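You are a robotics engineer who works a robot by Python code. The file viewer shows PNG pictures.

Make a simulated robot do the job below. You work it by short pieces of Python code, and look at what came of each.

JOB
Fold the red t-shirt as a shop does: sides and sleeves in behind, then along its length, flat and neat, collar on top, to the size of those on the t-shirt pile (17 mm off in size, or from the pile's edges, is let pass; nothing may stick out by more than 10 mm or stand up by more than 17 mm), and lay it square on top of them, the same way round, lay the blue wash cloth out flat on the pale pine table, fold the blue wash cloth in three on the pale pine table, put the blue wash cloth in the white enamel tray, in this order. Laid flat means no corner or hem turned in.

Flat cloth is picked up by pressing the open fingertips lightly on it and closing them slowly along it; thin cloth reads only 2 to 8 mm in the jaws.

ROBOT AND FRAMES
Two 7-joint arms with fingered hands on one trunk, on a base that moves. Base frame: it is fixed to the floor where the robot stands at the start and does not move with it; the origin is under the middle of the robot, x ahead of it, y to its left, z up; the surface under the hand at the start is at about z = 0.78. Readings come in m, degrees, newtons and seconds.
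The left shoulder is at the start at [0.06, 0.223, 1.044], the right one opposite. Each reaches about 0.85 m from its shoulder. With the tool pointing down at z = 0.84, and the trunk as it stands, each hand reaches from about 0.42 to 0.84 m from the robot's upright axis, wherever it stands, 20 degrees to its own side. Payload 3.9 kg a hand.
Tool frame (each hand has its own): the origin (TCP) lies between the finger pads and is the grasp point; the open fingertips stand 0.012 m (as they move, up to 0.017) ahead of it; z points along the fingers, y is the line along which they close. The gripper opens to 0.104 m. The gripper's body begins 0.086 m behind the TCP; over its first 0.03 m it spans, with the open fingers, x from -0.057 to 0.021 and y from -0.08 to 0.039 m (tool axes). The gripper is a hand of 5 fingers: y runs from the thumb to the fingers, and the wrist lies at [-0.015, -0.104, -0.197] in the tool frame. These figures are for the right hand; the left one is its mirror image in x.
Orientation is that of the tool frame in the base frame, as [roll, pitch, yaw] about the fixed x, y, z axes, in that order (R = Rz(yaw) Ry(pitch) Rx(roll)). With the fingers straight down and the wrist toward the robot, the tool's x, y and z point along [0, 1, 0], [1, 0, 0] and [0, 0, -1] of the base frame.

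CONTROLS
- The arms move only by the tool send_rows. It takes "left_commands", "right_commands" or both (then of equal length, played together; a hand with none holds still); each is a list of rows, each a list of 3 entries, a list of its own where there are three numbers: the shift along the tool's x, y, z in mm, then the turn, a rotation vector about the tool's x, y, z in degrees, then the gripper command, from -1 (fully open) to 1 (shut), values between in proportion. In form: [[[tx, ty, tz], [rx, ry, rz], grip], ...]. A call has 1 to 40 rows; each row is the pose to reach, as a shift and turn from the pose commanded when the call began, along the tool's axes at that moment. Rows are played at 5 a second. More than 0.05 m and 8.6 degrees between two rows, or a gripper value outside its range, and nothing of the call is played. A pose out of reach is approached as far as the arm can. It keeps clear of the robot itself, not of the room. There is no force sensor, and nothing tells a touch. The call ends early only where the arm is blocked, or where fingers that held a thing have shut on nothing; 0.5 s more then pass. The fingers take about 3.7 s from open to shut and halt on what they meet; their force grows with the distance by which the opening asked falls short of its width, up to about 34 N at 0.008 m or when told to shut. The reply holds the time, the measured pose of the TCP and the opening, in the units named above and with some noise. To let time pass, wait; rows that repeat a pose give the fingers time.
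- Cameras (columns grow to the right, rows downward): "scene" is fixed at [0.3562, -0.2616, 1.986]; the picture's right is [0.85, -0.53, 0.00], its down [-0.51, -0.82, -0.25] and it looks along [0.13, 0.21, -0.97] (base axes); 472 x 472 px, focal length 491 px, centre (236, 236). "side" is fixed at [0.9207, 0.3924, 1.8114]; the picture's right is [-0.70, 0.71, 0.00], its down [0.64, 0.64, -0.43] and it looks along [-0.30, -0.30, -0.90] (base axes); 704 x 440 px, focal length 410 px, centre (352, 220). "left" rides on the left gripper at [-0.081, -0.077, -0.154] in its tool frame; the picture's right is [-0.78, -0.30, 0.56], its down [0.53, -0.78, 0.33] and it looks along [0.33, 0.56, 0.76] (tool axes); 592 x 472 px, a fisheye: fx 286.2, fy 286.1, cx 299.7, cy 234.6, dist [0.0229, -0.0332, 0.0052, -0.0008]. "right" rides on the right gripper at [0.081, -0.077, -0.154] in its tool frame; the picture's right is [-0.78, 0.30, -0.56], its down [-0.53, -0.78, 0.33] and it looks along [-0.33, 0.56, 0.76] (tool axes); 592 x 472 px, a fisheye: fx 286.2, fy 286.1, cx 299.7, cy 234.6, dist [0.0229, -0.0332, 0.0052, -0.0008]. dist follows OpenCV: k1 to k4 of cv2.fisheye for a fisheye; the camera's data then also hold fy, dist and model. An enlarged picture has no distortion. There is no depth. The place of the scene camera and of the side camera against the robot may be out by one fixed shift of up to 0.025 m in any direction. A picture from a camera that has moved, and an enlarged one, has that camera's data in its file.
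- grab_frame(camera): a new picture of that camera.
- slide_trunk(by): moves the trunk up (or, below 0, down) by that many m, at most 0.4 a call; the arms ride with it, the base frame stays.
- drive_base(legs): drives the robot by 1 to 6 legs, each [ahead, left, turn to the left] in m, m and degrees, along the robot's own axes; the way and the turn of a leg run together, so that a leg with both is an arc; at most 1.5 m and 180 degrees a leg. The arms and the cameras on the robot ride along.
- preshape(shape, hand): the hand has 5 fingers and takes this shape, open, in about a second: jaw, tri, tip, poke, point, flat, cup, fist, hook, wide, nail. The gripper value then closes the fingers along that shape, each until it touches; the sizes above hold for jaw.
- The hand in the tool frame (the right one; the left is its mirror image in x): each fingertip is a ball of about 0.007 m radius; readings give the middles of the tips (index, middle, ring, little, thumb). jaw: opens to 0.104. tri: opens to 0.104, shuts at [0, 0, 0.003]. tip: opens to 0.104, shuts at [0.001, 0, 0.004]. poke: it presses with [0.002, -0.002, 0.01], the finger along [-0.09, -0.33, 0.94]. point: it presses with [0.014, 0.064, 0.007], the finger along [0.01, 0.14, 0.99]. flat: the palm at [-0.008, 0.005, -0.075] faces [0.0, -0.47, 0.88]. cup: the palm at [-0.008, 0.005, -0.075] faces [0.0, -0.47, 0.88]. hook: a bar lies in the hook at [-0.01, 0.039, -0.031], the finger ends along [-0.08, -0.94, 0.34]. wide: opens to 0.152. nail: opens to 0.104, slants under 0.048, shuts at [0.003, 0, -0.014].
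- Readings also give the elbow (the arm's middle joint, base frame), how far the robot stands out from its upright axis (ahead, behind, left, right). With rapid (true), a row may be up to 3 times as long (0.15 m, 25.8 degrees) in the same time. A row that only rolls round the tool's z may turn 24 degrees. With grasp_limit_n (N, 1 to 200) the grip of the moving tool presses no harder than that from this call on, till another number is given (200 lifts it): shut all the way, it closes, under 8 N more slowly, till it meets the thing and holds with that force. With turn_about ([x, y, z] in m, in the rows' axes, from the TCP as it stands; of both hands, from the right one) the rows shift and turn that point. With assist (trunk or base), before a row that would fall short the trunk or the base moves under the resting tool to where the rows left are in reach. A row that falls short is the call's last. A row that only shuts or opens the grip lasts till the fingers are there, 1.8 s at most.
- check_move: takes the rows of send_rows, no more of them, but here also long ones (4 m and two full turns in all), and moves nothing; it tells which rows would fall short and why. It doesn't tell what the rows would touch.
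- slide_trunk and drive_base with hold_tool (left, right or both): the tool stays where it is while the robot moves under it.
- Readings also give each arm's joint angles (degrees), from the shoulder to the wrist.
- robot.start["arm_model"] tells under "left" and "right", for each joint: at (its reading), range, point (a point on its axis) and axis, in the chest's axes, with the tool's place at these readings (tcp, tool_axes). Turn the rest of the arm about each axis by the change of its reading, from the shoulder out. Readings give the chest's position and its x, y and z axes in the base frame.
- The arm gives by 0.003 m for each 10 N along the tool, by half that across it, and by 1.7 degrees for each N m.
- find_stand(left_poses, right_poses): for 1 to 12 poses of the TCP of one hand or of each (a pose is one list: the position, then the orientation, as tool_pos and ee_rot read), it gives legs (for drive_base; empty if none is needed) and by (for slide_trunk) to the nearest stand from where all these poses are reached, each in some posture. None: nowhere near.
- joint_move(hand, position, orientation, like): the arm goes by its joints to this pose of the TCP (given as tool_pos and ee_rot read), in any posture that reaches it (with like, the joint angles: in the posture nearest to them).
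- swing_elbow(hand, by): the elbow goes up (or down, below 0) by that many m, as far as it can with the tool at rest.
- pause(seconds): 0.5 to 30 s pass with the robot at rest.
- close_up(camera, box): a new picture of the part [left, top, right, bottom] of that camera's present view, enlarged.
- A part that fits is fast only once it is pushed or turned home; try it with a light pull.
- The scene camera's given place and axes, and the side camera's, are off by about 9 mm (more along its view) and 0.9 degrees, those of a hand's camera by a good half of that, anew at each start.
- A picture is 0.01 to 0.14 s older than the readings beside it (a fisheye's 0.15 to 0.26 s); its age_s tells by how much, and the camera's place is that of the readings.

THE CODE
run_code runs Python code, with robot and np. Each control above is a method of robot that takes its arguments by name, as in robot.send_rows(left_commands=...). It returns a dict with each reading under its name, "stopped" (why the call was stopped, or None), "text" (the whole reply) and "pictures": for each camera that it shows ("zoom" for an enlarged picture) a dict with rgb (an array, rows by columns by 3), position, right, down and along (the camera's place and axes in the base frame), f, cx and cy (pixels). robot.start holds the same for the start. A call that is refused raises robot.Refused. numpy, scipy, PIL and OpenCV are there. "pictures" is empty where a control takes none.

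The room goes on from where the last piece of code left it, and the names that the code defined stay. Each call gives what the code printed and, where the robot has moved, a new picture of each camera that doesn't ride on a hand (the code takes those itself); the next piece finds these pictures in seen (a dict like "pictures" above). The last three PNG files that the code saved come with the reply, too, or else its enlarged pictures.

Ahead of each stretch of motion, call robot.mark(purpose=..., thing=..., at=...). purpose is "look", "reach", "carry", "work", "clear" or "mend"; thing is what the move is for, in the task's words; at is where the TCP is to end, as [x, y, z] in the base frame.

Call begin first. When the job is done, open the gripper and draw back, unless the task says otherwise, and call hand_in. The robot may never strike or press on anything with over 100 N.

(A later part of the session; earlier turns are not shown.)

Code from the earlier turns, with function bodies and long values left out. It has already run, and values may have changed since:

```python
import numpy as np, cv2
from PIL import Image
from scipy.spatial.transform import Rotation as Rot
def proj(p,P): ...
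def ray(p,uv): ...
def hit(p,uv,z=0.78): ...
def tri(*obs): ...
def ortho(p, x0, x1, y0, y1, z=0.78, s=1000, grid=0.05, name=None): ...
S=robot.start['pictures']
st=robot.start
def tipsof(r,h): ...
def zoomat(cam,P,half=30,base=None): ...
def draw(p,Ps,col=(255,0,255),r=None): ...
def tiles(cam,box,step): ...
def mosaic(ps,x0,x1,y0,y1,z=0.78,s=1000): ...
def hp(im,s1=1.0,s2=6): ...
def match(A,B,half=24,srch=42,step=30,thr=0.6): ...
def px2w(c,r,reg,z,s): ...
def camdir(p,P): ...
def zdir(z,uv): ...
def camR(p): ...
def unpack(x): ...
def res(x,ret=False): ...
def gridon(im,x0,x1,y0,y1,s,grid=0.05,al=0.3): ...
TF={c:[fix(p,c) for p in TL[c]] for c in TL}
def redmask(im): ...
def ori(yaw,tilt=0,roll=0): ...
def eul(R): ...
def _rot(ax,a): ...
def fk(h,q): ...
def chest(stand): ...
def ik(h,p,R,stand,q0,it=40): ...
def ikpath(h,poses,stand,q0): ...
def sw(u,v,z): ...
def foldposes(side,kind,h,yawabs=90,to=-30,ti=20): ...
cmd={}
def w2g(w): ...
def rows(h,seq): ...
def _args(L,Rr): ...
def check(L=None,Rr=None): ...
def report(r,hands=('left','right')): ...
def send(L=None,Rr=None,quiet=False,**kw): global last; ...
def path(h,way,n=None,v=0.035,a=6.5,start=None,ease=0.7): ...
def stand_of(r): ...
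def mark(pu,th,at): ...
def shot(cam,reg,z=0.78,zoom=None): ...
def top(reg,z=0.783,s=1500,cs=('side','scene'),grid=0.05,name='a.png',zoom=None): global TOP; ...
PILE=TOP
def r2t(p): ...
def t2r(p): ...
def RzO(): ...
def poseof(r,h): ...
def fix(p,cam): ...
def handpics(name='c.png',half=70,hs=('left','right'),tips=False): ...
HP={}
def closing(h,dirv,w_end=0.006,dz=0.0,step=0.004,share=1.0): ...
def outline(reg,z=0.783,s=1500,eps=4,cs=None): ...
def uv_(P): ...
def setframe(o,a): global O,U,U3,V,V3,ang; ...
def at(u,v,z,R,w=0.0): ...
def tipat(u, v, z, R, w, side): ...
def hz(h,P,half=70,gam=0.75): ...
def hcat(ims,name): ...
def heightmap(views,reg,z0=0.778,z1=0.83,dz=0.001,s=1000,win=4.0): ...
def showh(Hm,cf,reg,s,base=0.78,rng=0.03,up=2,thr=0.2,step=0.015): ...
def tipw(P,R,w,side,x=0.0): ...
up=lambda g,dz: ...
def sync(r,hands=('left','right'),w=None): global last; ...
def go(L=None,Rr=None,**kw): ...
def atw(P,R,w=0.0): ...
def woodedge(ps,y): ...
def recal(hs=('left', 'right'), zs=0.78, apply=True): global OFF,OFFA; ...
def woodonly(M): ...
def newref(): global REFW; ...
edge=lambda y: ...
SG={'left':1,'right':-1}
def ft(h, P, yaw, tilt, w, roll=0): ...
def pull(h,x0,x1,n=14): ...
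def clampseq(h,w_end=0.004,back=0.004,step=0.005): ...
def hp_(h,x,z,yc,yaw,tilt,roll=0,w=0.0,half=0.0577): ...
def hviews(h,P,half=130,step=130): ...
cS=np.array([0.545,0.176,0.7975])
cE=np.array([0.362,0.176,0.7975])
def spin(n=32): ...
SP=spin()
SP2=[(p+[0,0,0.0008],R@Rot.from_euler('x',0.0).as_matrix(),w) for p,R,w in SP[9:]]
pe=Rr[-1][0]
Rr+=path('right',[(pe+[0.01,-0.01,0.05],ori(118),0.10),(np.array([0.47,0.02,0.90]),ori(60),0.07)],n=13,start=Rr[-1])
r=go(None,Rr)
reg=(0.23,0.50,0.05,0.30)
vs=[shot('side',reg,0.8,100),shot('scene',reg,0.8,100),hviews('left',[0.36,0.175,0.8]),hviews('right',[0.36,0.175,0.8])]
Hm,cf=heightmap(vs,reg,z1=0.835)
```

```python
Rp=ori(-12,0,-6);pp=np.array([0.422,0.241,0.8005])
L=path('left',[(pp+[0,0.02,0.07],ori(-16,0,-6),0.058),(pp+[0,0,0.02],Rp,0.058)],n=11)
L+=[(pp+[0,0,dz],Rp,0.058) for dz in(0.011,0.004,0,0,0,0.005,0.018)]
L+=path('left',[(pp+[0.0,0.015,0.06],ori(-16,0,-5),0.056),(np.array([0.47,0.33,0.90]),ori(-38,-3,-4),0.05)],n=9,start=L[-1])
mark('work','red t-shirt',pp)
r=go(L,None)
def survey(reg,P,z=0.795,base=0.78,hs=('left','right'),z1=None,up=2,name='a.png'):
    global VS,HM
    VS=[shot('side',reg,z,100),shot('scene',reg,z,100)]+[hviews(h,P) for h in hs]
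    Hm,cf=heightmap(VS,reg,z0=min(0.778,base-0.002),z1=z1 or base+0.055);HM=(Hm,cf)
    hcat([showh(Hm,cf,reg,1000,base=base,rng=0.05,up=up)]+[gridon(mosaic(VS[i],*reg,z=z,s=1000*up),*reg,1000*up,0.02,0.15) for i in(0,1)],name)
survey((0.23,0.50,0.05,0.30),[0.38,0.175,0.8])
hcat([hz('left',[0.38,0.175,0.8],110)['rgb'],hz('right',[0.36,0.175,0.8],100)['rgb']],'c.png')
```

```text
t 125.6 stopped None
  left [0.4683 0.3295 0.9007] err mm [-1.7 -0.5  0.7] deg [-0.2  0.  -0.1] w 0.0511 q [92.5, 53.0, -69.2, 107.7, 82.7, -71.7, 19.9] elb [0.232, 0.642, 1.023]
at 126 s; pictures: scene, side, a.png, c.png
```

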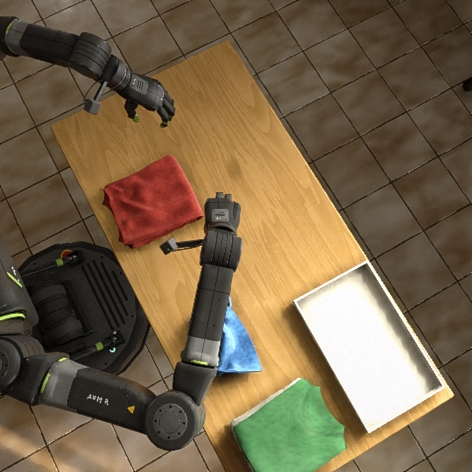

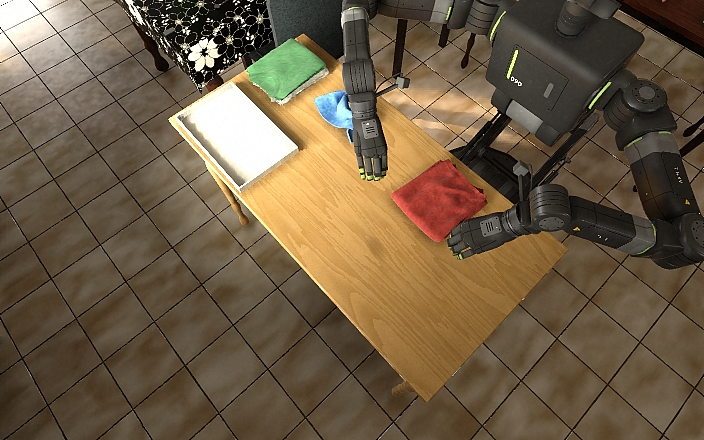

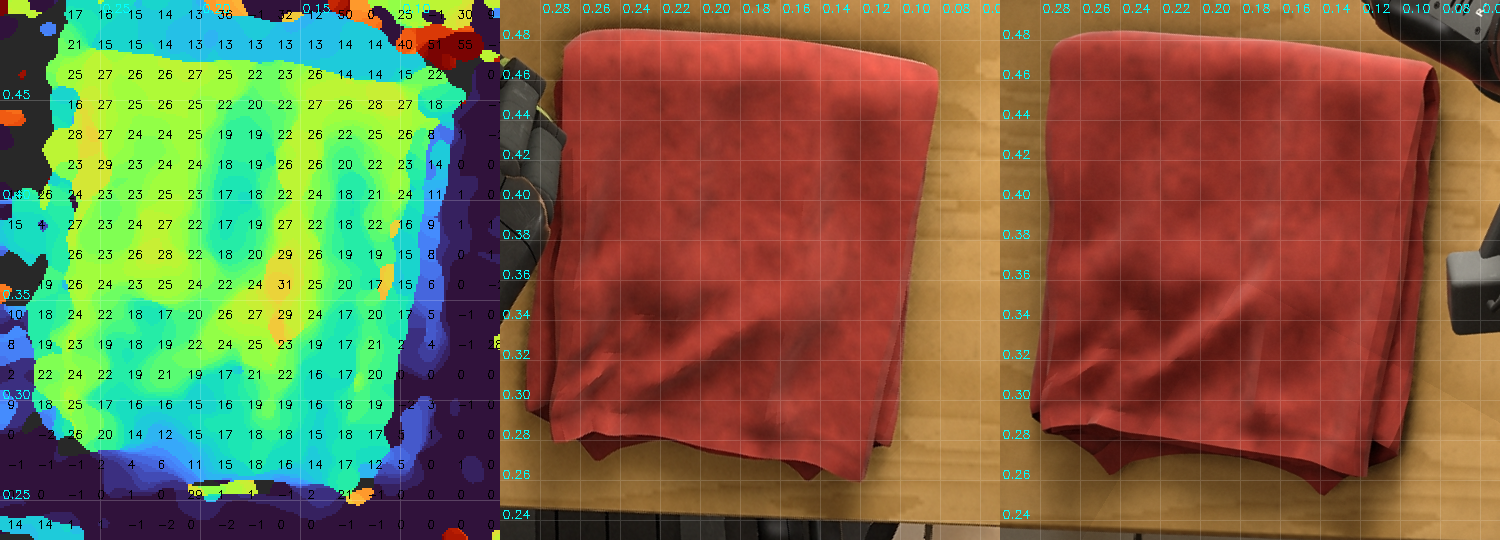

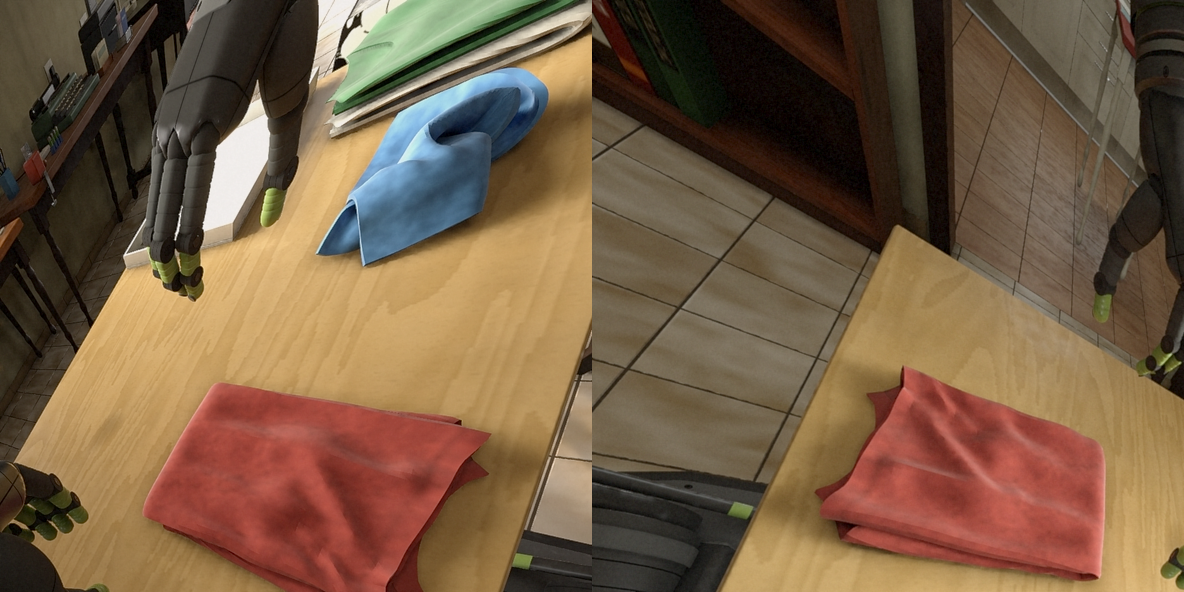

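```python
z=robot.close_up(camera='side',box=[240,0,440,125])['pictures']['zoom'];z=fix(z,'side');ZC=z
zl=hz('left',[0.0,-0.65,0.6],110,0.5)
hcat([(255*(z['rgb']/255.)**0.5).astype(np.uint8),zl['rgb']],'a.png')
def lay(h,x,z,tilt,yaw=8,roll=20,yc=-0.466,half=0.0625,head=0.7,w=0.0):
    R=ori(head-SG[h]*yaw,tilt,-SG[h]*roll);a=np.radians(head)
    return (np.array([x-np.sin(a)*SG[h]*half,yc+SG[h]*half,z])-R@np.array([0,0,0.003]),R,w)
LAY=[(0.25,0.995,0),(0.30,0.975,-10),(0.36,0.935,-22),(0.415,0.88,-33),(0.448,0.835,-40),(0.49,0.84,-35)]
for stand in[(-0.1,-0.28,-15),(-0.1,-0.28,-5),(-0.1,-0.28,-25),(-0.05,-0.28,-15),(-0.15,-0.28,-15),(-0.1,-0.2,-25),(-0.1,-0.33,-12),(-0.1,-0.28,-15,0.1),(-0.06,-0.28,-15,0.1)]:
    print(stand)
    for h in SG:
        o=ikpath(h,[lay(h,*a)[:2] for a in LAY],stand,np.array([92,45,-72,110,65,-70,35.]))
        print('  ',h,[round(a[0]*1000) for a in o],[round(a[1]) for a in o],o[0][2].round(2),o[4][2].round(2),o[0][3].round(),o[4][3].round())
print(robot.find_stand(**{h+'_poses':[list(map(float,lay(h,*a)[0]))+eul(lay(h,*a)[1]) for a in LAY] for h in SG})['text'])
```

```text
(-0.1, -0.28, -15)
   left [0, 0, 0, 0, 0, 0] [7, 16, 23, 26, 27, 30] [ 0.34 -0.08  1.1 ] [ 0.34 -0.07  0.99] [ 108.   18.  -66.  131.   71. -108.  120.] [ 90.  20. -72.  71.  86. -88.  69.]
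   right [0, 0, 0, 0, 0, 0] [16, 30, 27, 23, 20, 19] [-0.02 -0.83  1.05] [ 0.2  -0.65  1.02] [ 97.  65. -56. 128.  96. -75.  50.] [ 95.  14. -77.  42.  94. -95.  18.]
(-0.1, -0.28, -5)
   left [0, 0, 0, 0, 0, 0] [12, 19, 24, 26, 26, 23] [ 0.31 -0.06  1.09] [ 0.31 -0.09  1.  ] [ 107.    9.  -67.  125.   67. -103.  113.] [ 91.   3. -72.  56.  84. -88.  61.]
   right [0, 0, 0, 0, 0, 0] [9, 23, 26, 22, 20, 23] [-0.02 -0.83  1.05] [ 0.21 -0.69  1.01] [ 96.  82. -54. 135. 101. -74.  50.] [ 91.  33. -73.  61.  93. -95.  27.]
(-0.1, -0.28, -25)
   left [0, 0, 0, 0, 0, 0] [2, 13, 22, 26, 28, 30] [ 0.37 -0.11  1.1 ] [ 0.37 -0.05  0.99] [ 109.   26.  -64.  138.   76. -113.  127.] [ 88.  37. -71.  84.  87. -87.  75.]
   right [0, 0, 0, 0, 9, 28] [23, 34, 28, 23, 15, 15] [-0.03 -0.82  1.05] [ 0.19 -0.55  1.05] [ 98.  49. -60. 121.  93. -75.  46.] [ 99.  -8. -80.  18.  96. -94.   5.]
(-0.05, -0.28, -15)
   left [0, 0, 0, 0, 0, 0] [4, 15, 22, 27, 29, 31] [ 0.39 -0.12  1.12] [ 0.39 -0.05  0.99] [ 113.   11.  -66.  135.   76. -111.  132.] [ 89.  24. -74.  85.  86. -86.  79.]
   right [0, 0, 0, 0, 0, 0] [7, 21, 27, 23, 21, 24] [-0.01 -0.84  1.05] [ 0.22 -0.71  1.01] [ 97.  72. -54. 137. 101. -74.  51.] [ 93.  25. -76.  65.  95. -94.  29.]
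(-0.15, -0.28, -15)
   left [0, 0, 0, 0, 0, 0] [11, 18, 23, 26, 26, 30] [ 0.29 -0.06  1.08] [ 0.29 -0.1   1.  ] [ 105.   22.  -66.  126.   66. -104.  110.] [ 91.  14. -70.  54.  84. -89.  57.]
   right [0, 0, 0, 0, 16, 35] [25, 33, 27, 22, 16, 16] [-0.03 -0.82  1.04] [ 0.18 -0.55  1.05] [ 97.  57. -59. 119.  92. -75.  46.] [ 98.   2. -78.  18.  93. -94.   6.]
(-0.1, -0.2, -25)
   left [0, 0, 0, 0, 0, 0] [2, 13, 21, 26, 28, 30] [ 0.37 -0.11  1.09] [ 0.37 -0.05  0.99] [ 108.   14.  -68.  124.   67. -113.  125.] [ 89.  23. -71.  71.  84. -87.  76.]
   right [0, 0, 0, 0, 22, 41] [31, 32, 26, 21, 16, 16] [-0.08 -0.75  1.04] [ 0.18 -0.51  1.05] [ 96.  58. -59. 113. 100. -75.  30.] [ 99.  -1. -80.  18.  95. -95.  -1.]
(-0.1, -0.33, -12)
   left [0, 0, 0, 0, 0, 0] [7, 18, 23, 26, 27, 29] [ 0.33 -0.07  1.1 ] [ 0.33 -0.08  0.99] [ 108.   24.  -64.  137.   74. -105.  118.] [ 89.  23. -72.  74.  87. -88.  66.]
   right [0, 0, 0, 0, 0, 0] [10, 25, 27, 24, 22, 25] [ 0.03 -0.87  1.05] [ 0.21 -0.7   1.02] [ 98.  60. -56. 134.  92. -78.  62.] [ 94.  16. -76.  52.  93. -93.  27.]
(-0.1, -0.28, -15, 0.1)
   left [0, 0, 0, 0, 0, 0] [6, 18, 29, 34, 35, 38] [ 0.34 -0.08  1.1 ] [ 0.33 -0.07  1.04] [  91.   18.  -75.  137.   50. -109.  120.] [ 80.  19. -73.  68.  79. -80.  65.]
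   right [0, 0, 0, 0, 0, 2] [10, 26, 36, 32, 29, 5] [-0.05 -0.84  1.11] [ 0.2  -0.64  1.07] [ 83.  69. -63. 134.  82. -62.  49.] [ 87.  11. -78.  37.  91. -86.  12.]
(-0.06, -0.28, -15, 0.1)
   left [0, 0, 0, 0, 0, 0] [2, 12, 28, 35, 37, 39] [ 0.38 -0.12  1.12] [ 0.37 -0.05  1.04] [  94.   12.  -77.  141.   53. -113.  130.] [ 80.  23. -77.  79.  80. -78.  73.]
   right [0, 0, 0, 0, 0, 0] [3, 18, 37, 32, 30, 33] [-0.05 -0.84  1.13] [ 0.21 -0.69  1.06] [ 83.  76. -63. 141.  83. -60.  50.] [ 84.  21. -78.  57.  90. -85.  23.]
legs: [[0.075, -0.45, 0.0], [0.0, 0.0, -15.0]]
by: 0.0
at 126 s; pictures: scene, side, a.png
```

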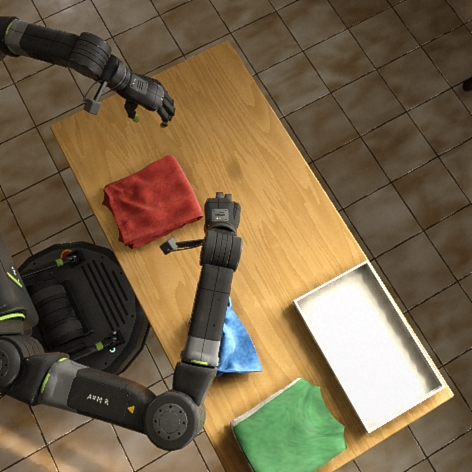

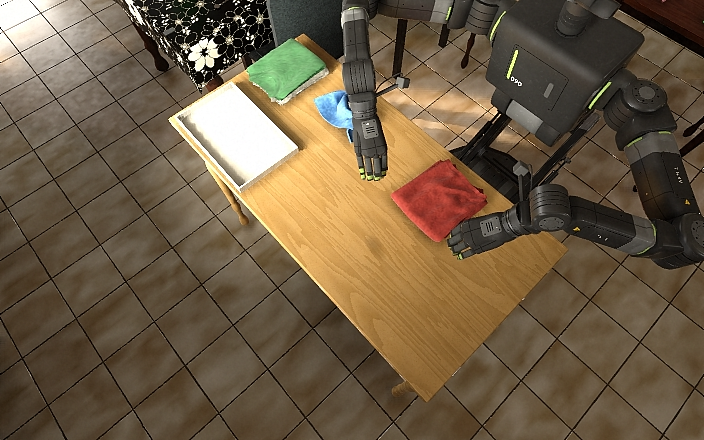

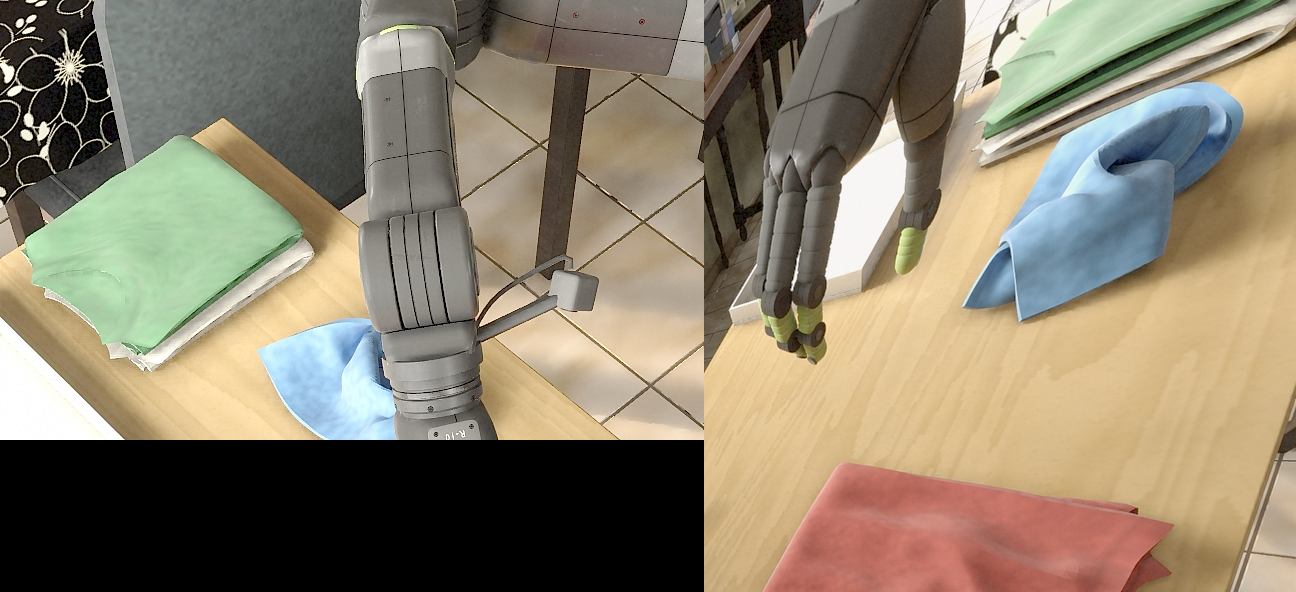

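```python
def fakecam(h,p,R):
    p0,R0c=poseof(st,h);p0=np.array(st[h+'_tool_pos']);R0c=Rot.from_euler('xyz',st[h+'_ee_rot'],degrees=True).as_matrix()
    c=S[h];q=dict(c);M=R@R0c.T
    q['position']=np.array(p)+M@(c['position']-p0)
    for k in('right','down','along'):q[k]=M@c[k]
    return fix(q,h)
fc=fakecam('left',[0.2981,0.1138,0.8067],ori(-90.9,22))
for uv in[(410,235),(480,190),(527,155),(485,127),(443,157)]:print('foot',hit(fc,uv,0).round(2))
def hity(p,uv,y):
    o,d=ray(p,uv);return o+d*(y-o[1])/d[1]
for uv in[(283,75),(300,45),(345,10),(385,0),(350,155),(440,90)]:print(uv,hity(fc,uv,-0.6).round(2),hity(fc,uv,-0.66).round(2))
for uv in[(98,0),(130,160)]:print('side',hity(ZC,uv,-0.6).round(2),hity(ZC,uv,-0.66).round(2))
```

```text
foot [ 0.21 -0.7   0.  ]
foot [-0.17 -0.68 -0.  ]
foot [-0.48 -0.67  0.  ]
foot [-0.51 -1.05  0.  ]
foot [-0.19 -1.05  0.  ]
(283, 75) [ 0.23 -0.6   0.86] [ 0.23 -0.66  0.85]
(300, 45) [ 0.14 -0.6   0.9 ] [ 0.13 -0.66  0.89]
(345, 10) [-0.03 -0.6   0.91] [-0.05 -0.66  0.9 ]
(385, 0) [-0.15 -0.6   0.87] [-0.18 -0.66  0.87]
(350, 155) [ 0.22 -0.6   0.53] [ 0.22 -0.66  0.51]
(440, 90) [-0.15 -0.6   0.54] [-0.18 -0.66  0.51]
side [ 0.3  -0.6   0.95] [ 0.26 -0.66  0.89]
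side [ 0.3  -0.6   0.78] [ 0.27 -0.66  0.71]
at 126 s; pictures: none, as the robot has not moved
```

```python
mark('reach','red t-shirt',[0.29,0.275,0.80])
wL,wR=cmd['left'][2],cmd['right'][2]
r=robot.drive_base(legs=[[-0.21,0.0,0.0]]);print(r['stopped'],r['robot x, y, heading'])
recal();sync(r);report(r)
YH={'left':0.258,'right':0.133};X0={'left':0.320,'right':0.307};ZP=0.7952
g={h:ft(h,[X0[h],YH[h],ZP],34,-3,0.06,4) for h in SG}
L=path('left',[up(g['left'],0.04),up(g['left'],0.003)],n=11)+[g['left']]
Rr=path('right',[up(g['right'],0.04),up(g['right'],0.003)],n=11)+[g['right']]
def pull2(h,n=18):
    out=[];x0=X0[h];x1=edge(YH[h])+0.003;y1=YH[h]-0.003
    for t in np.arange(1,n+1)/n:
        s=min(1,(t*t*(3-2*t)*0.4+0.6*t)*1.08);k=np.clip((t-0.42)/0.58,0,1)
        out.append(ft(h,[x0+(x1-x0)*s,YH[h]+(y1-YH[h])*s,ZP],34-14*k,-3+57*k,0.06,4*(1-k)))
    return out
PL={h:pull2(h) for h in SG}
check(L+PL['left'],Rr+PL['right'])
for h in SG: print([ (p+R@[0,-0.037,0.003]).round(3).tolist() for p,R,w in PL[h]][5:12])
r=go(L,Rr)
handpics(half=80)
```

```text
None [-0.2689, 0.1902, -2.7]
left 127 [-0.0016  0.0025  0.    ]
right 155 [-0.0007 -0.0022  0.    ]
off [-0.0005  0.0016  0.0546] med res 1.19
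t 128.0 stopped None
  left [0.2614 0.3367 0.9006] err mm [0. 0. 0.] deg [0. 0. 0.] w 0.0511 q [92.5, 53.0, -69.2, 107.5, 82.7, -71.7, 19.8] elb [0.023, 0.651, 1.023]
  right [0.2616 0.0267 0.8999] err mm [0. 0. 0.] deg [0. 0. 0.] w 0.0702 q [107.7, 48.6, -90.6, 98.2, 104.6, -58.2, -15.0] elb [-0.0, -0.278, 1.074]
every row is in reach
left fingertips at the last pose, as now bent (base frame): [[0.232, 0.25, 0.791], [0.239, 0.265, 0.792], [0.242, 0.281, 0.794], [0.24, 0.298, 0.803], [0.198, 0.27, 0.739]]
right fingertips at the last pose, as now bent (base frame): [[0.233, 0.141, 0.799], [0.238, 0.125, 0.799], [0.241, 0.109, 0.802], [0.237, 0.091, 0.812], [0.187, 0.12, 0.731]]
[[0.232, 0.299, 0.8], [0.226, 0.299, 0.8], [0.22, 0.298, 0.797], [0.213, 0.296, 0.79], [0.207, 0.294, 0.783], [0.202, 0.291, 0.776], [0.197, 0.289, 0.769]]
[[0.219, 0.095, 0.8], [0.214, 0.095, 0.8], [0.208, 0.095, 0.797], [0.202, 0.097, 0.79], [0.197, 0.099, 0.783], [0.192, 0.101, 0.776], [0.188, 0.103, 0.769]]
t 130.7 stopped None
  left [0.2886 0.2778 0.8018] err mm [-0.5 -0.1  1. ] deg [-0.1 -0.2  0.2] w 0.0593 q [84.3, 42.8, -76.0, 101.5, 68.1, -62.5, 27.0] elb [0.055, 0.608, 0.98]
  right [0.274  0.1158 0.8019] err mm [-0.5  0.2  1.1] deg [ 0.1 -0.3  0. ] w 0.0605 q [104.1, 33.9, -102.5, 100.6, 72.0, -49.3, 41.9] elb [0.055, -0.214, 1.059]
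at 131 s; pictures: scene, side, c.png
```

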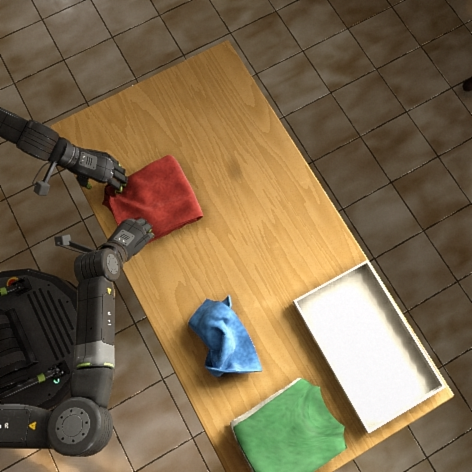

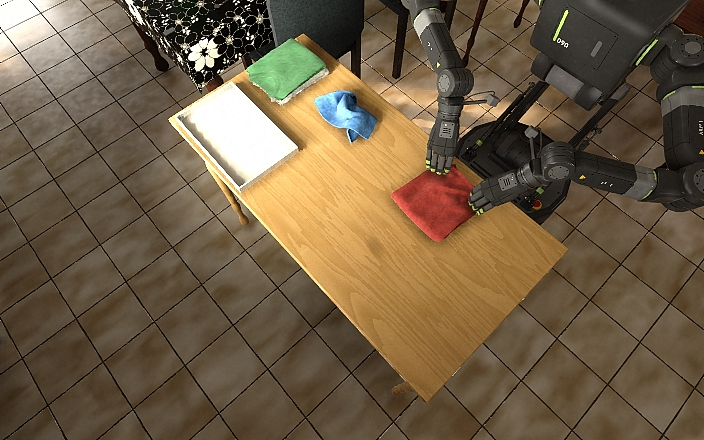

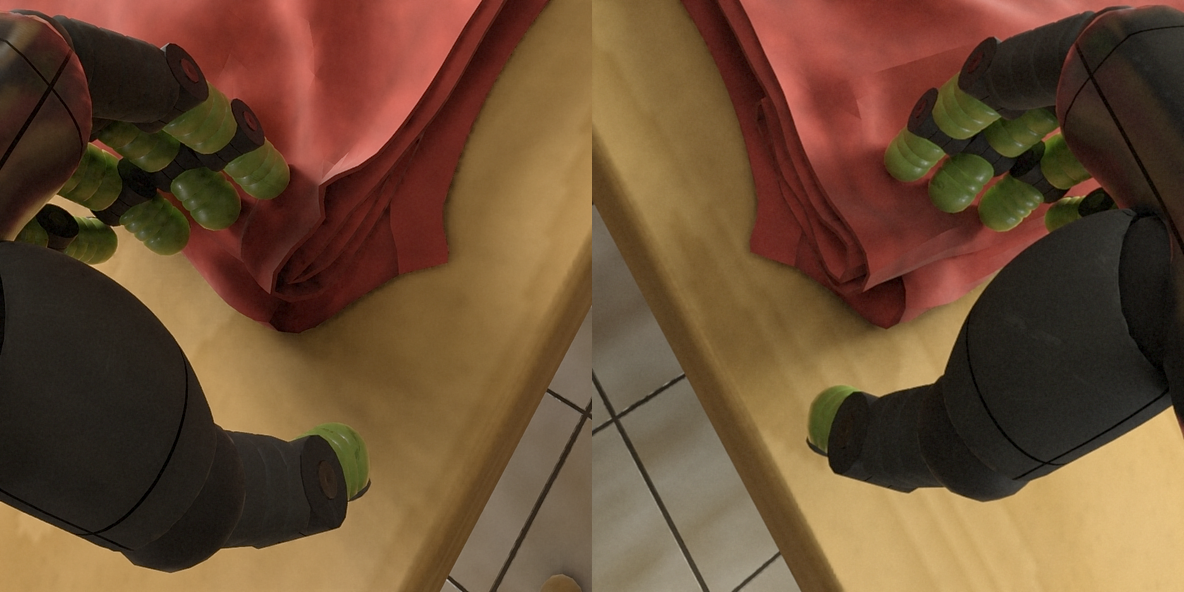

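```python
mark('reach','red t-shirt',PL['left'][-1][0])
r=go(PL['left'],PL['right'])
for h in SG: print(tipsof(r,h).round(4))
handpics(half=70)
top((0.16,0.44,0.05,0.33),s=2200,zoom=150,z=0.79,grid=0.02)
```

```text
t 135.6 stopped None
  left [0.214  0.2621 0.7676] err mm [-0.4  0.1  0.3] deg [0.1 0.1 0. ] w 0.0589 q [28.0, 47.7, -62.3, 125.0, -55.9, -46.4, 92.8] elb [-0.108, 0.637, 0.824]
  right [0.2093 0.1255 0.7673] err mm [ 0.3  0.6 -0. ] deg [-0.1 -0.1 -0.2] w 0.0605 q [59.3, 41.5, -98.7, 122.3, -51.7, -68.7, 102.6] elb [-0.035, -0.246, 0.872]
[[0.2343 0.2468 0.7951]
 [0.2412 0.2627 0.7956]
 [0.2451 0.2786 0.7977]
 [0.2418 0.2961 0.8066]
 [0.196  0.2691 0.7353]]
[[0.2315 0.1391 0.7946]
 [0.2348 0.1234 0.7954]
 [0.2384 0.1068 0.7975]
 [0.2357 0.0889 0.8064]
 [0.1903 0.119  0.7348]]
at 136 s; pictures: scene, side, c.png, a.png
```

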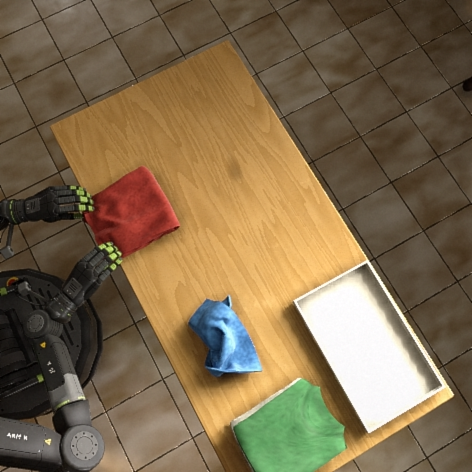

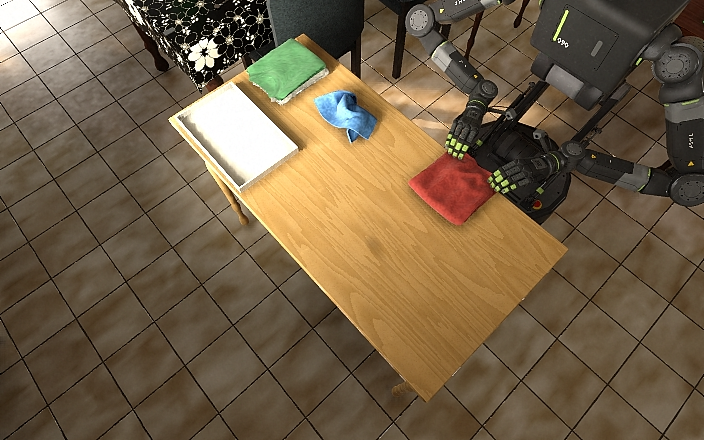

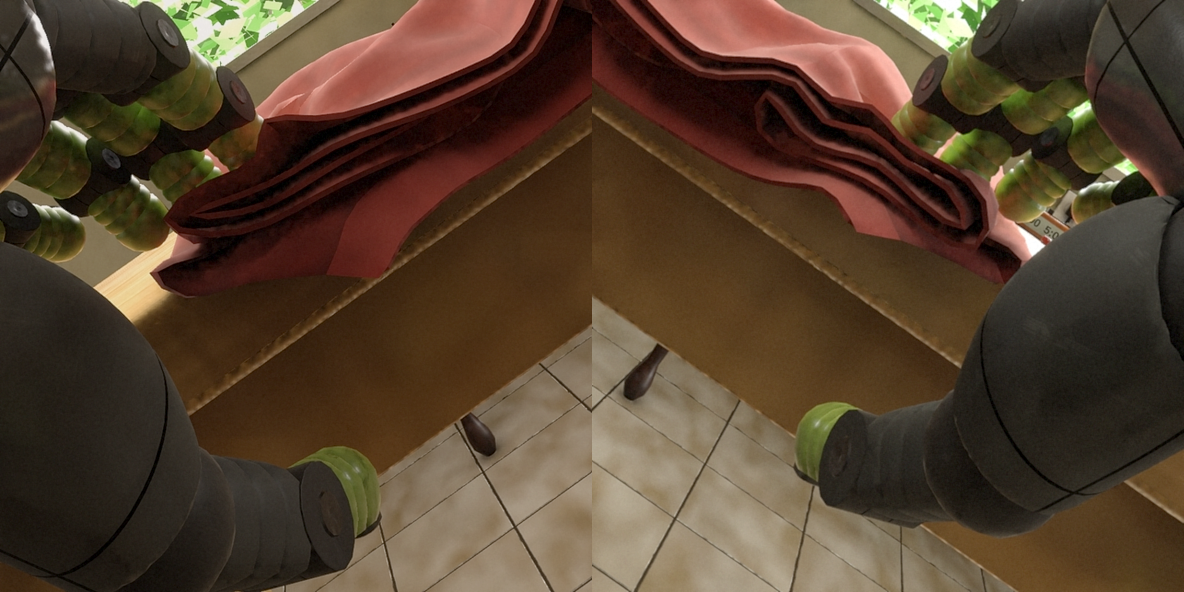

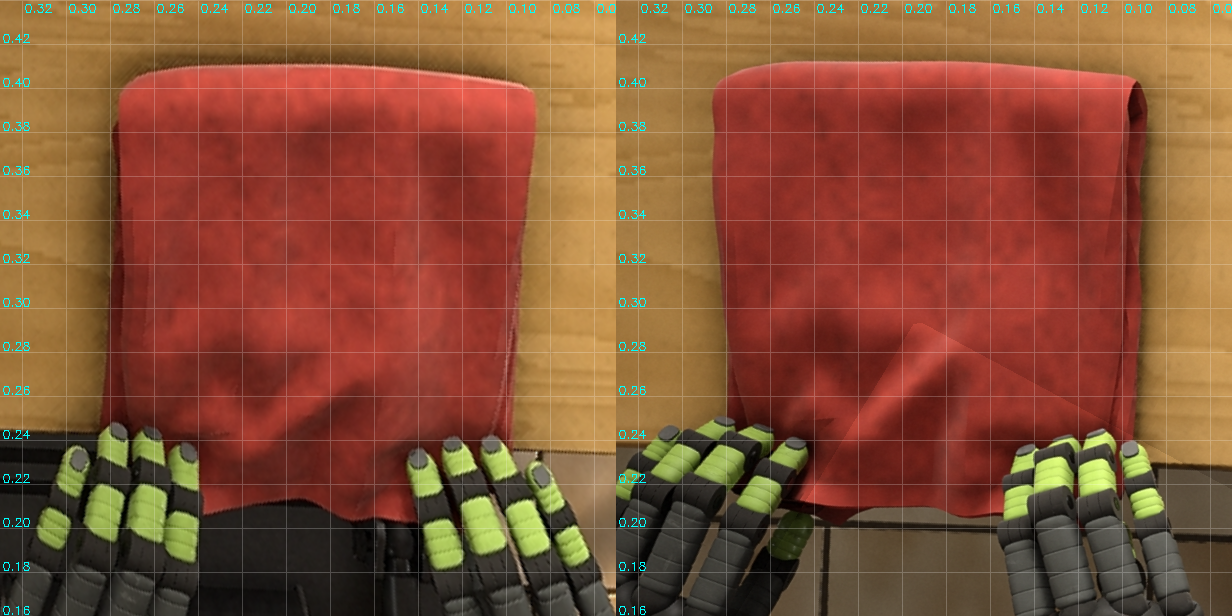

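```python
r=go(clampseq('left',w_end=0.008,back=0.003),clampseq('right',w_end=0.008,back=0.003),grasp_limit_n=12)
for h in SG: print(r[h+'_fingertips'])
handpics(half=60)
top((0.16,0.44,0.05,0.33),s=2200,zoom=150,z=0.79,grid=0.02)
```

```text
t 139.0 stopped None
  left [0.2261 0.2564 0.7892] err mm [0.6 0.2 0.8] deg [ 0.1 -0.2  0. ] w 0.0055 q [32.5, 47.3, -62.9, 126.3, -49.9, -47.5, 89.0] elb [-0.091, 0.635, 0.83]
  right [0.2203 0.1302 0.7889] err mm [-0.2  0.7  0.5] deg [-0.  -0.2 -0.2] w 0.0129 q [61.4, 41.0, -96.4, 123.7, -47.3, -68.1, 99.7] elb [-0.027, -0.244, 0.879]
[[-0.0058, 0.0119, 0.004], [0.0126, 0.0111, 0.0035], [0.0275, 0.0037, 0.0009], [0.0434, 0.0045, -0.0112], [-0.0006, -0.0081, 0.0019]]
[[0.0054, 0.0127, 0.0036], [-0.0113, 0.0134, 0.0034], [-0.027, 0.0085, -0.0009], [-0.0427, 0.0098, -0.0128], [0.0014, -0.007, 0.0009]]
at 139 s; pictures: scene, side, c.png, a.png
```

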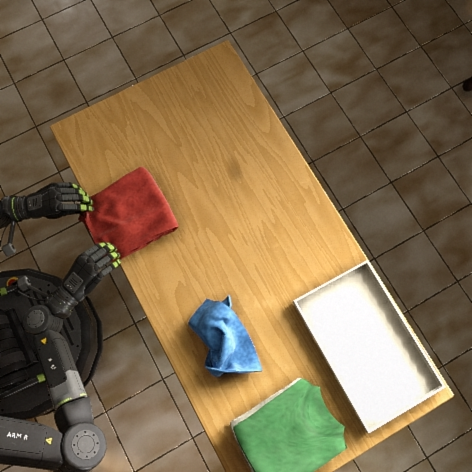

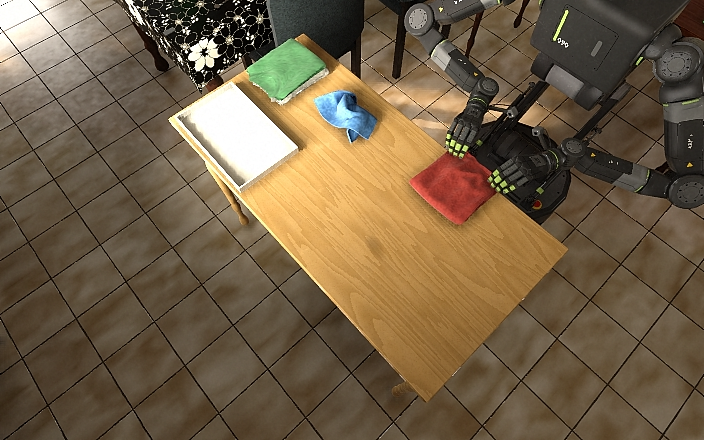

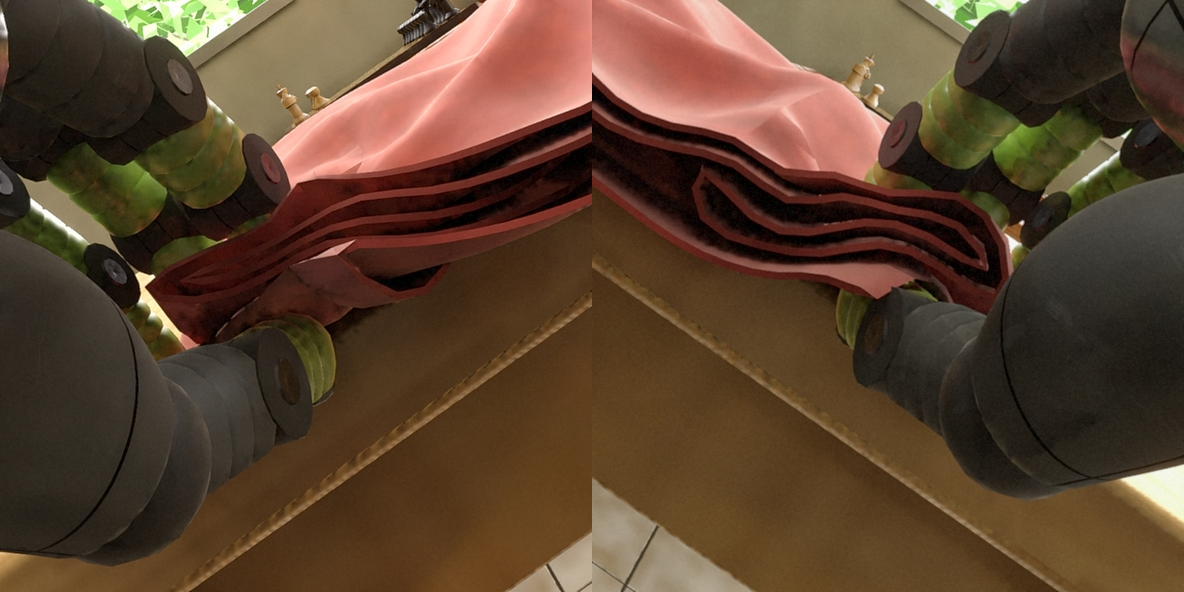

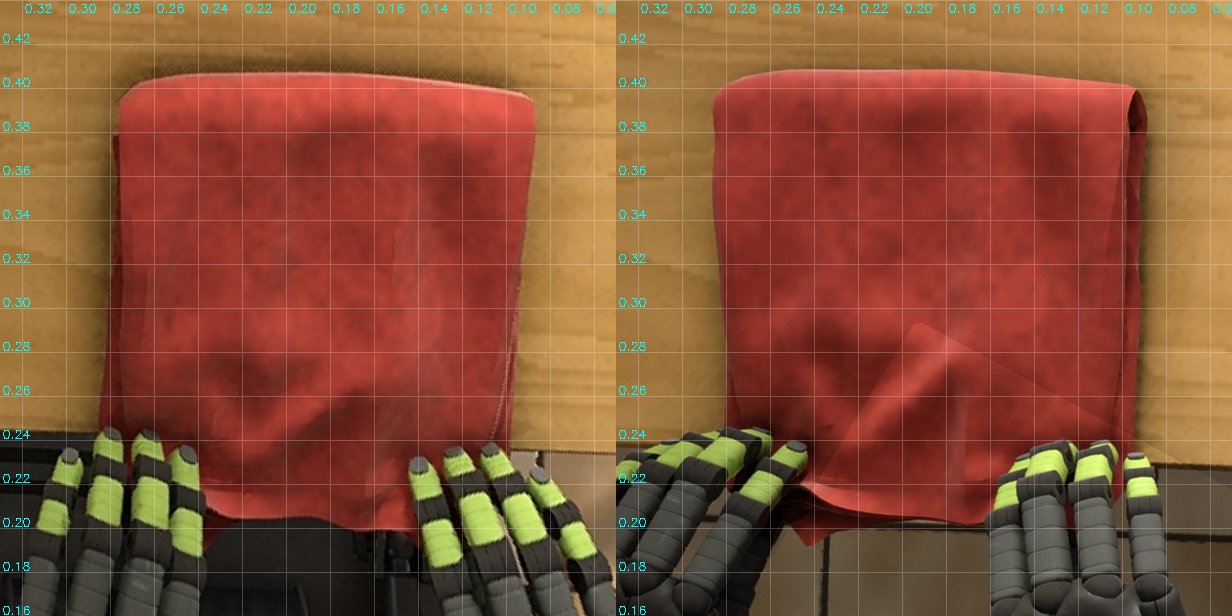

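```python
G0={h:(cmd[h][0].copy(),cmd[h][1].copy()) for h in SG}
PC0=np.mean([G0[h][0]+G0[h][1]@[0,0.002,0.003] for h in SG],0);print(PC0)
def Ryw(a): return Rot.from_euler('y',a,degrees=True).as_matrix()
def Rzw(a): return Rot.from_euler('z',a,degrees=True).as_matrix()
def both(h,x,y,z,tilt,head,w=0.0):
    M=Rzw(head)@Ryw(54-tilt)@Rzw(2.3)
    return (np.array([x,y,z])+M@(G0[h][0]-PC0),M@G0[h][1],w)
LAY=[(0.25,0.995,0),(0.30,0.975,-10),(0.36,0.935,-22),(0.415,0.88,-33),(0.448,0.835,-40),(0.49,0.84,-35)]
for stand in[(-0.09,-0.28,-12),(-0.09,-0.28,-6),(-0.11,-0.29,-8)]:
    for h in SG:
        o=ikpath(h,[both(h,x,-0.4615,z,t,0.7)[:2] for x,z,t in LAY],stand,np.array([92,45,-72,110,65,-70,35.]))
        print(stand,h,[round(a[0]*1000) for a in o],[round(a[1]) for a in o],o[0][2].round(2),o[4][2].round(2),o[0][3].round(),o[4][3].round())
for h in SG:
    p,R,_=both(h,0.448,-0.4615,0.835,-40,0.7);print((np.array(r[h+'_fingertips'])@R.T+p).round(3))
P1={h:path(h,[both(h,0.232,PC0[1],0.82,48,-2.3),both(h,0.255,PC0[1]-0.001,0.90,28,-2.3),both(h,0.272,PC0[1]-0.002,0.98,10,-2.3),both(h,0.275,PC0[1]-0.002,1.045,5,-2.3)],n=20) for h in SG}
mark('carry','red t-shirt',[0.448,-0.40,0.835])
r=go(P1['left'],P1['right'])
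handpics(half=150)
Image.fromarray(hz('side',[0.275,0.19,0.95],60)['rgb']).save('a.png')
```

```text
[0.2264233  0.19274907 0.78821274]
(-0.09, -0.28, -12) left [0, 0, 0, 0, 0, 0] [7, 17, 25, 29, 31, 33] [ 0.34 -0.08  1.11] [ 0.34 -0.05  0.99] [ 110.   14.  -67.  130.   72. -108.  116.] [ 88.  19. -71.  74.  86. -84.  65.]
(-0.09, -0.28, -12) right [0, 0, 0, 0, 0, 0] [11, 25, 28, 25, 22, 25] [-0.01 -0.83  1.05] [ 0.2  -0.68  1.01] [ 98.  70. -55. 133.  97. -76.  48.] [ 93.  23. -74.  54.  97. -93.  19.]
(-0.09, -0.28, -6) left [0, 0, 0, 0, 0, 0] [9, 18, 25, 29, 30, 29] [ 0.32 -0.07  1.1 ] [ 0.32 -0.06  0.99] [ 109.    8.  -67.  126.   69. -106.  111.] [ 89.   9. -71.  65.  85. -85.  61.]
(-0.09, -0.28, -6) right [0, 0, 0, 0, 0, 0] [7, 21, 28, 24, 22, 25] [-0.01 -0.83  1.05] [ 0.21 -0.71  1.  ] [ 98.  80. -54. 137. 100. -75.  48.] [ 90.  34. -72.  64.  97. -93.  23.]
(-0.11, -0.29, -8) left [0, 0, 0, 0, 0, 0] [10, 19, 25, 29, 30, 32] [ 0.31 -0.06  1.1 ] [ 0.31 -0.07  0.99] [ 108.   14.  -67.  127.   69. -105.  109.] [ 89.  12. -70.  63.  85. -85.  58.]
(-0.11, -0.29, -8) right [0, 0, 0, 0, 0, 0] [11, 25, 28, 25, 22, 25] [-0.   -0.84  1.05] [ 0.2  -0.69  1.01] [ 98.  72. -55. 133.  96. -76.  50.] [ 92.  26. -73.  53.  97. -93.  19.]
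[[ 0.454 -0.407  0.83 ]
 [ 0.453 -0.389  0.825]
 [ 0.449 -0.373  0.826]
 [ 0.457 -0.355  0.829]
 [ 0.44  -0.398  0.842]]
[[ 0.457 -0.516  0.83 ]
 [ 0.457 -0.532  0.824]
 [ 0.456 -0.549  0.825]
 [ 0.464 -0.566  0.827]
 [ 0.443 -0.525  0.842]]
t 143.5 stopped None
  left [0.2758 0.2543 1.0475] err mm [ 0.5  0.1 -0.2] deg [-0.1 -0.2 -0.1] w 0.0039 q [95.2, 35.1, -48.9, 106.2, 67.6, -90.9, 54.4] elb [0.085, 0.574, 1.035]
  right [0.27   0.1289 1.0473] err mm [-0.4  1.4 -0.3] deg [-0.2 -0.3  0.2] w 0.009 q [110.1, 33.5, -69.8, 103.8, 73.3, -78.8, 63.5] elb [0.05, -0.213, 1.101]
at 145 s; pictures: scene, side, c.png, a.png
```

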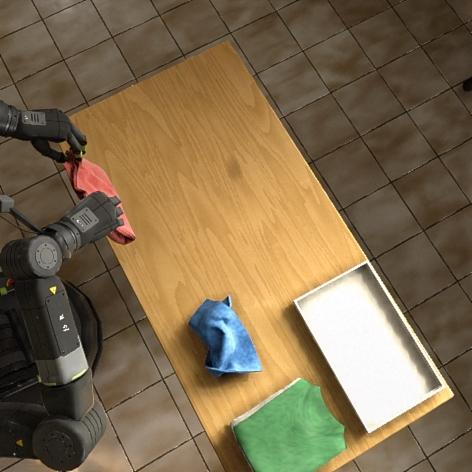

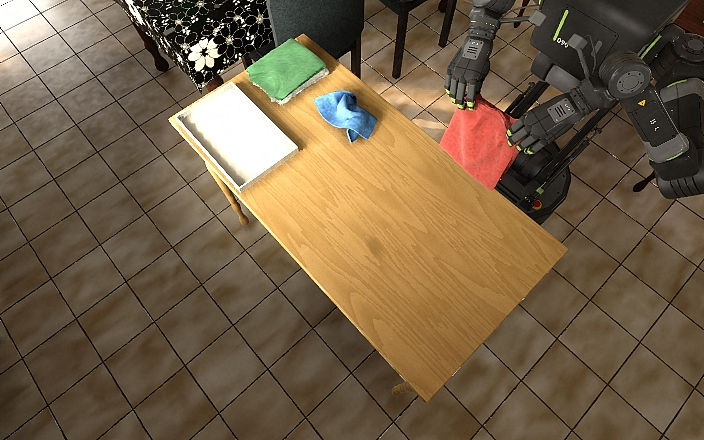

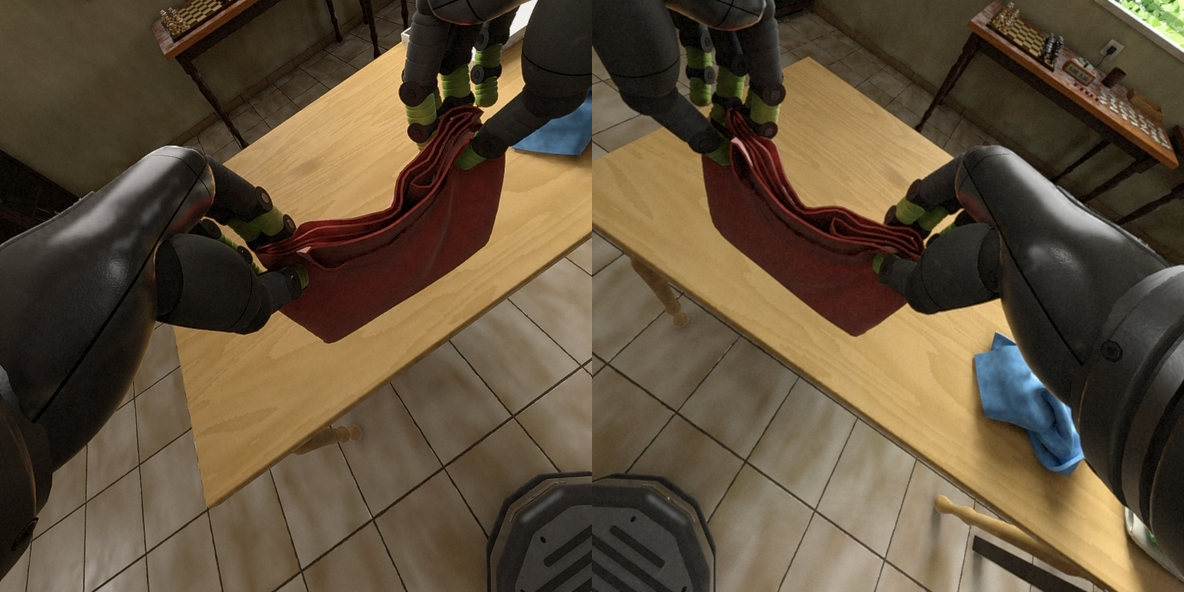

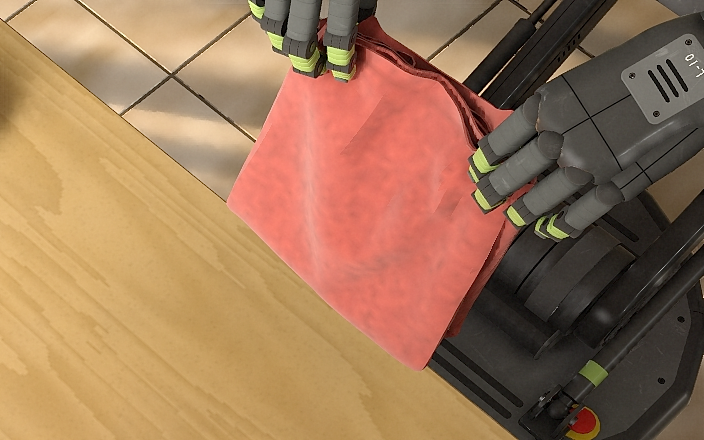

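```python
newref()
r=robot.drive_base(legs=[[0.216,-0.452,-6.3]]);print(r['stopped'],r['robot x, y, heading'],r['stands out'])
recal();sync(r,w=0.0);report(r)
handpics(half=150)
```

```text
None [-0.1049, -0.2856, -8.6] [0.59, 0.42, 0.48, 0.46]
left 101 [ 0.0001 -0.0026  0.    ]
right 161 [ 0.0003 -0.002   0.    ]
off [-0.0001 -0.0005 -0.0618] med res 0.23
t 147.7 stopped None
  left [ 0.4459 -0.2768  1.0476] err mm [0. 0. 0.] deg [0. 0. 0.] w 0.0039 q [95.4, 35.0, -49.0, 106.1, 67.8, -91.3, 54.4] elb [0.292, 0.057, 1.036]
  right [ 0.4275 -0.4016  1.0483] err mm [0. 0. 0.] deg [0. 0. 0.] w 0.0082 q [110.1, 33.6, -69.7, 103.8, 73.5, -78.8, 63.4] elb [0.173, -0.721, 1.101]
at 149 s; pictures: scene, side, c.png
```

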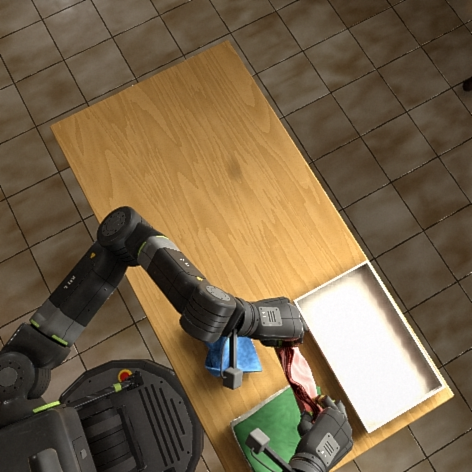

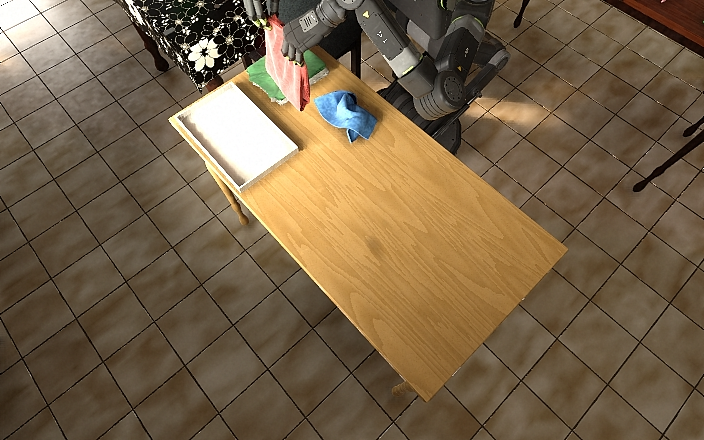

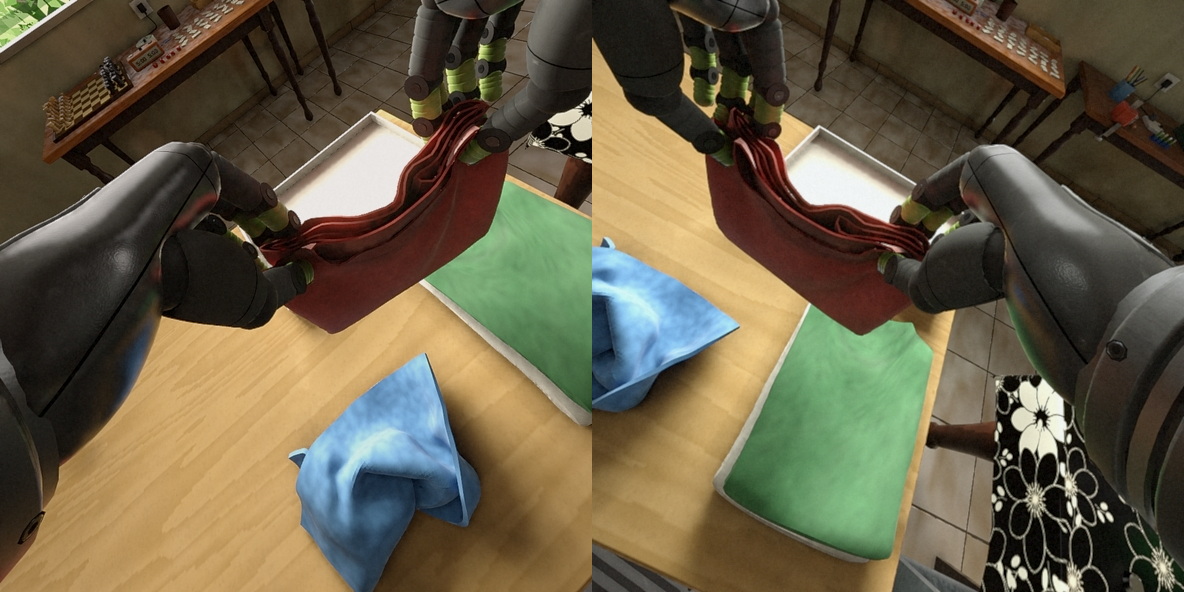

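```python
reg=(0.235,0.51,-0.58,-0.35)
VP=[PILE['side'],PILE['scene'],TF['right'],hviews('right',[0.35,-0.465,0.81],130,130),TF['side']]
HP0,cfp=heightmap(VP,reg,z1=0.83)
hcat([showh(HP0,cfp,reg,1000,rng=0.05,up=3),gridon(mosaic(VP[3],*reg,z=0.808,s=3000),*reg,3000,0.02,0.15)],'a.png')
print(tri((HP['left'],(333,333)),(HP['right'],(718-592,226))),tri((HP['left'],(490,232)),(HP['right'],(864-592,335))))
print([ (poseof(r,h)[0]+poseof(r,h)[1]@[0,0.002,0.003]).round(4) for h in SG])
```

```text
(array([ 0.44090706, -0.25707715,  0.9194794 ]), [0.0008, 0.0008]) (array([ 0.41291416, -0.4316578 ,  0.90667859]), [0.0023, 0.0023])
[array([ 0.4478, -0.2783,  1.0449]), array([ 0.4298, -0.4007,  1.0457])]
at 149 s; pictures: a.png
```

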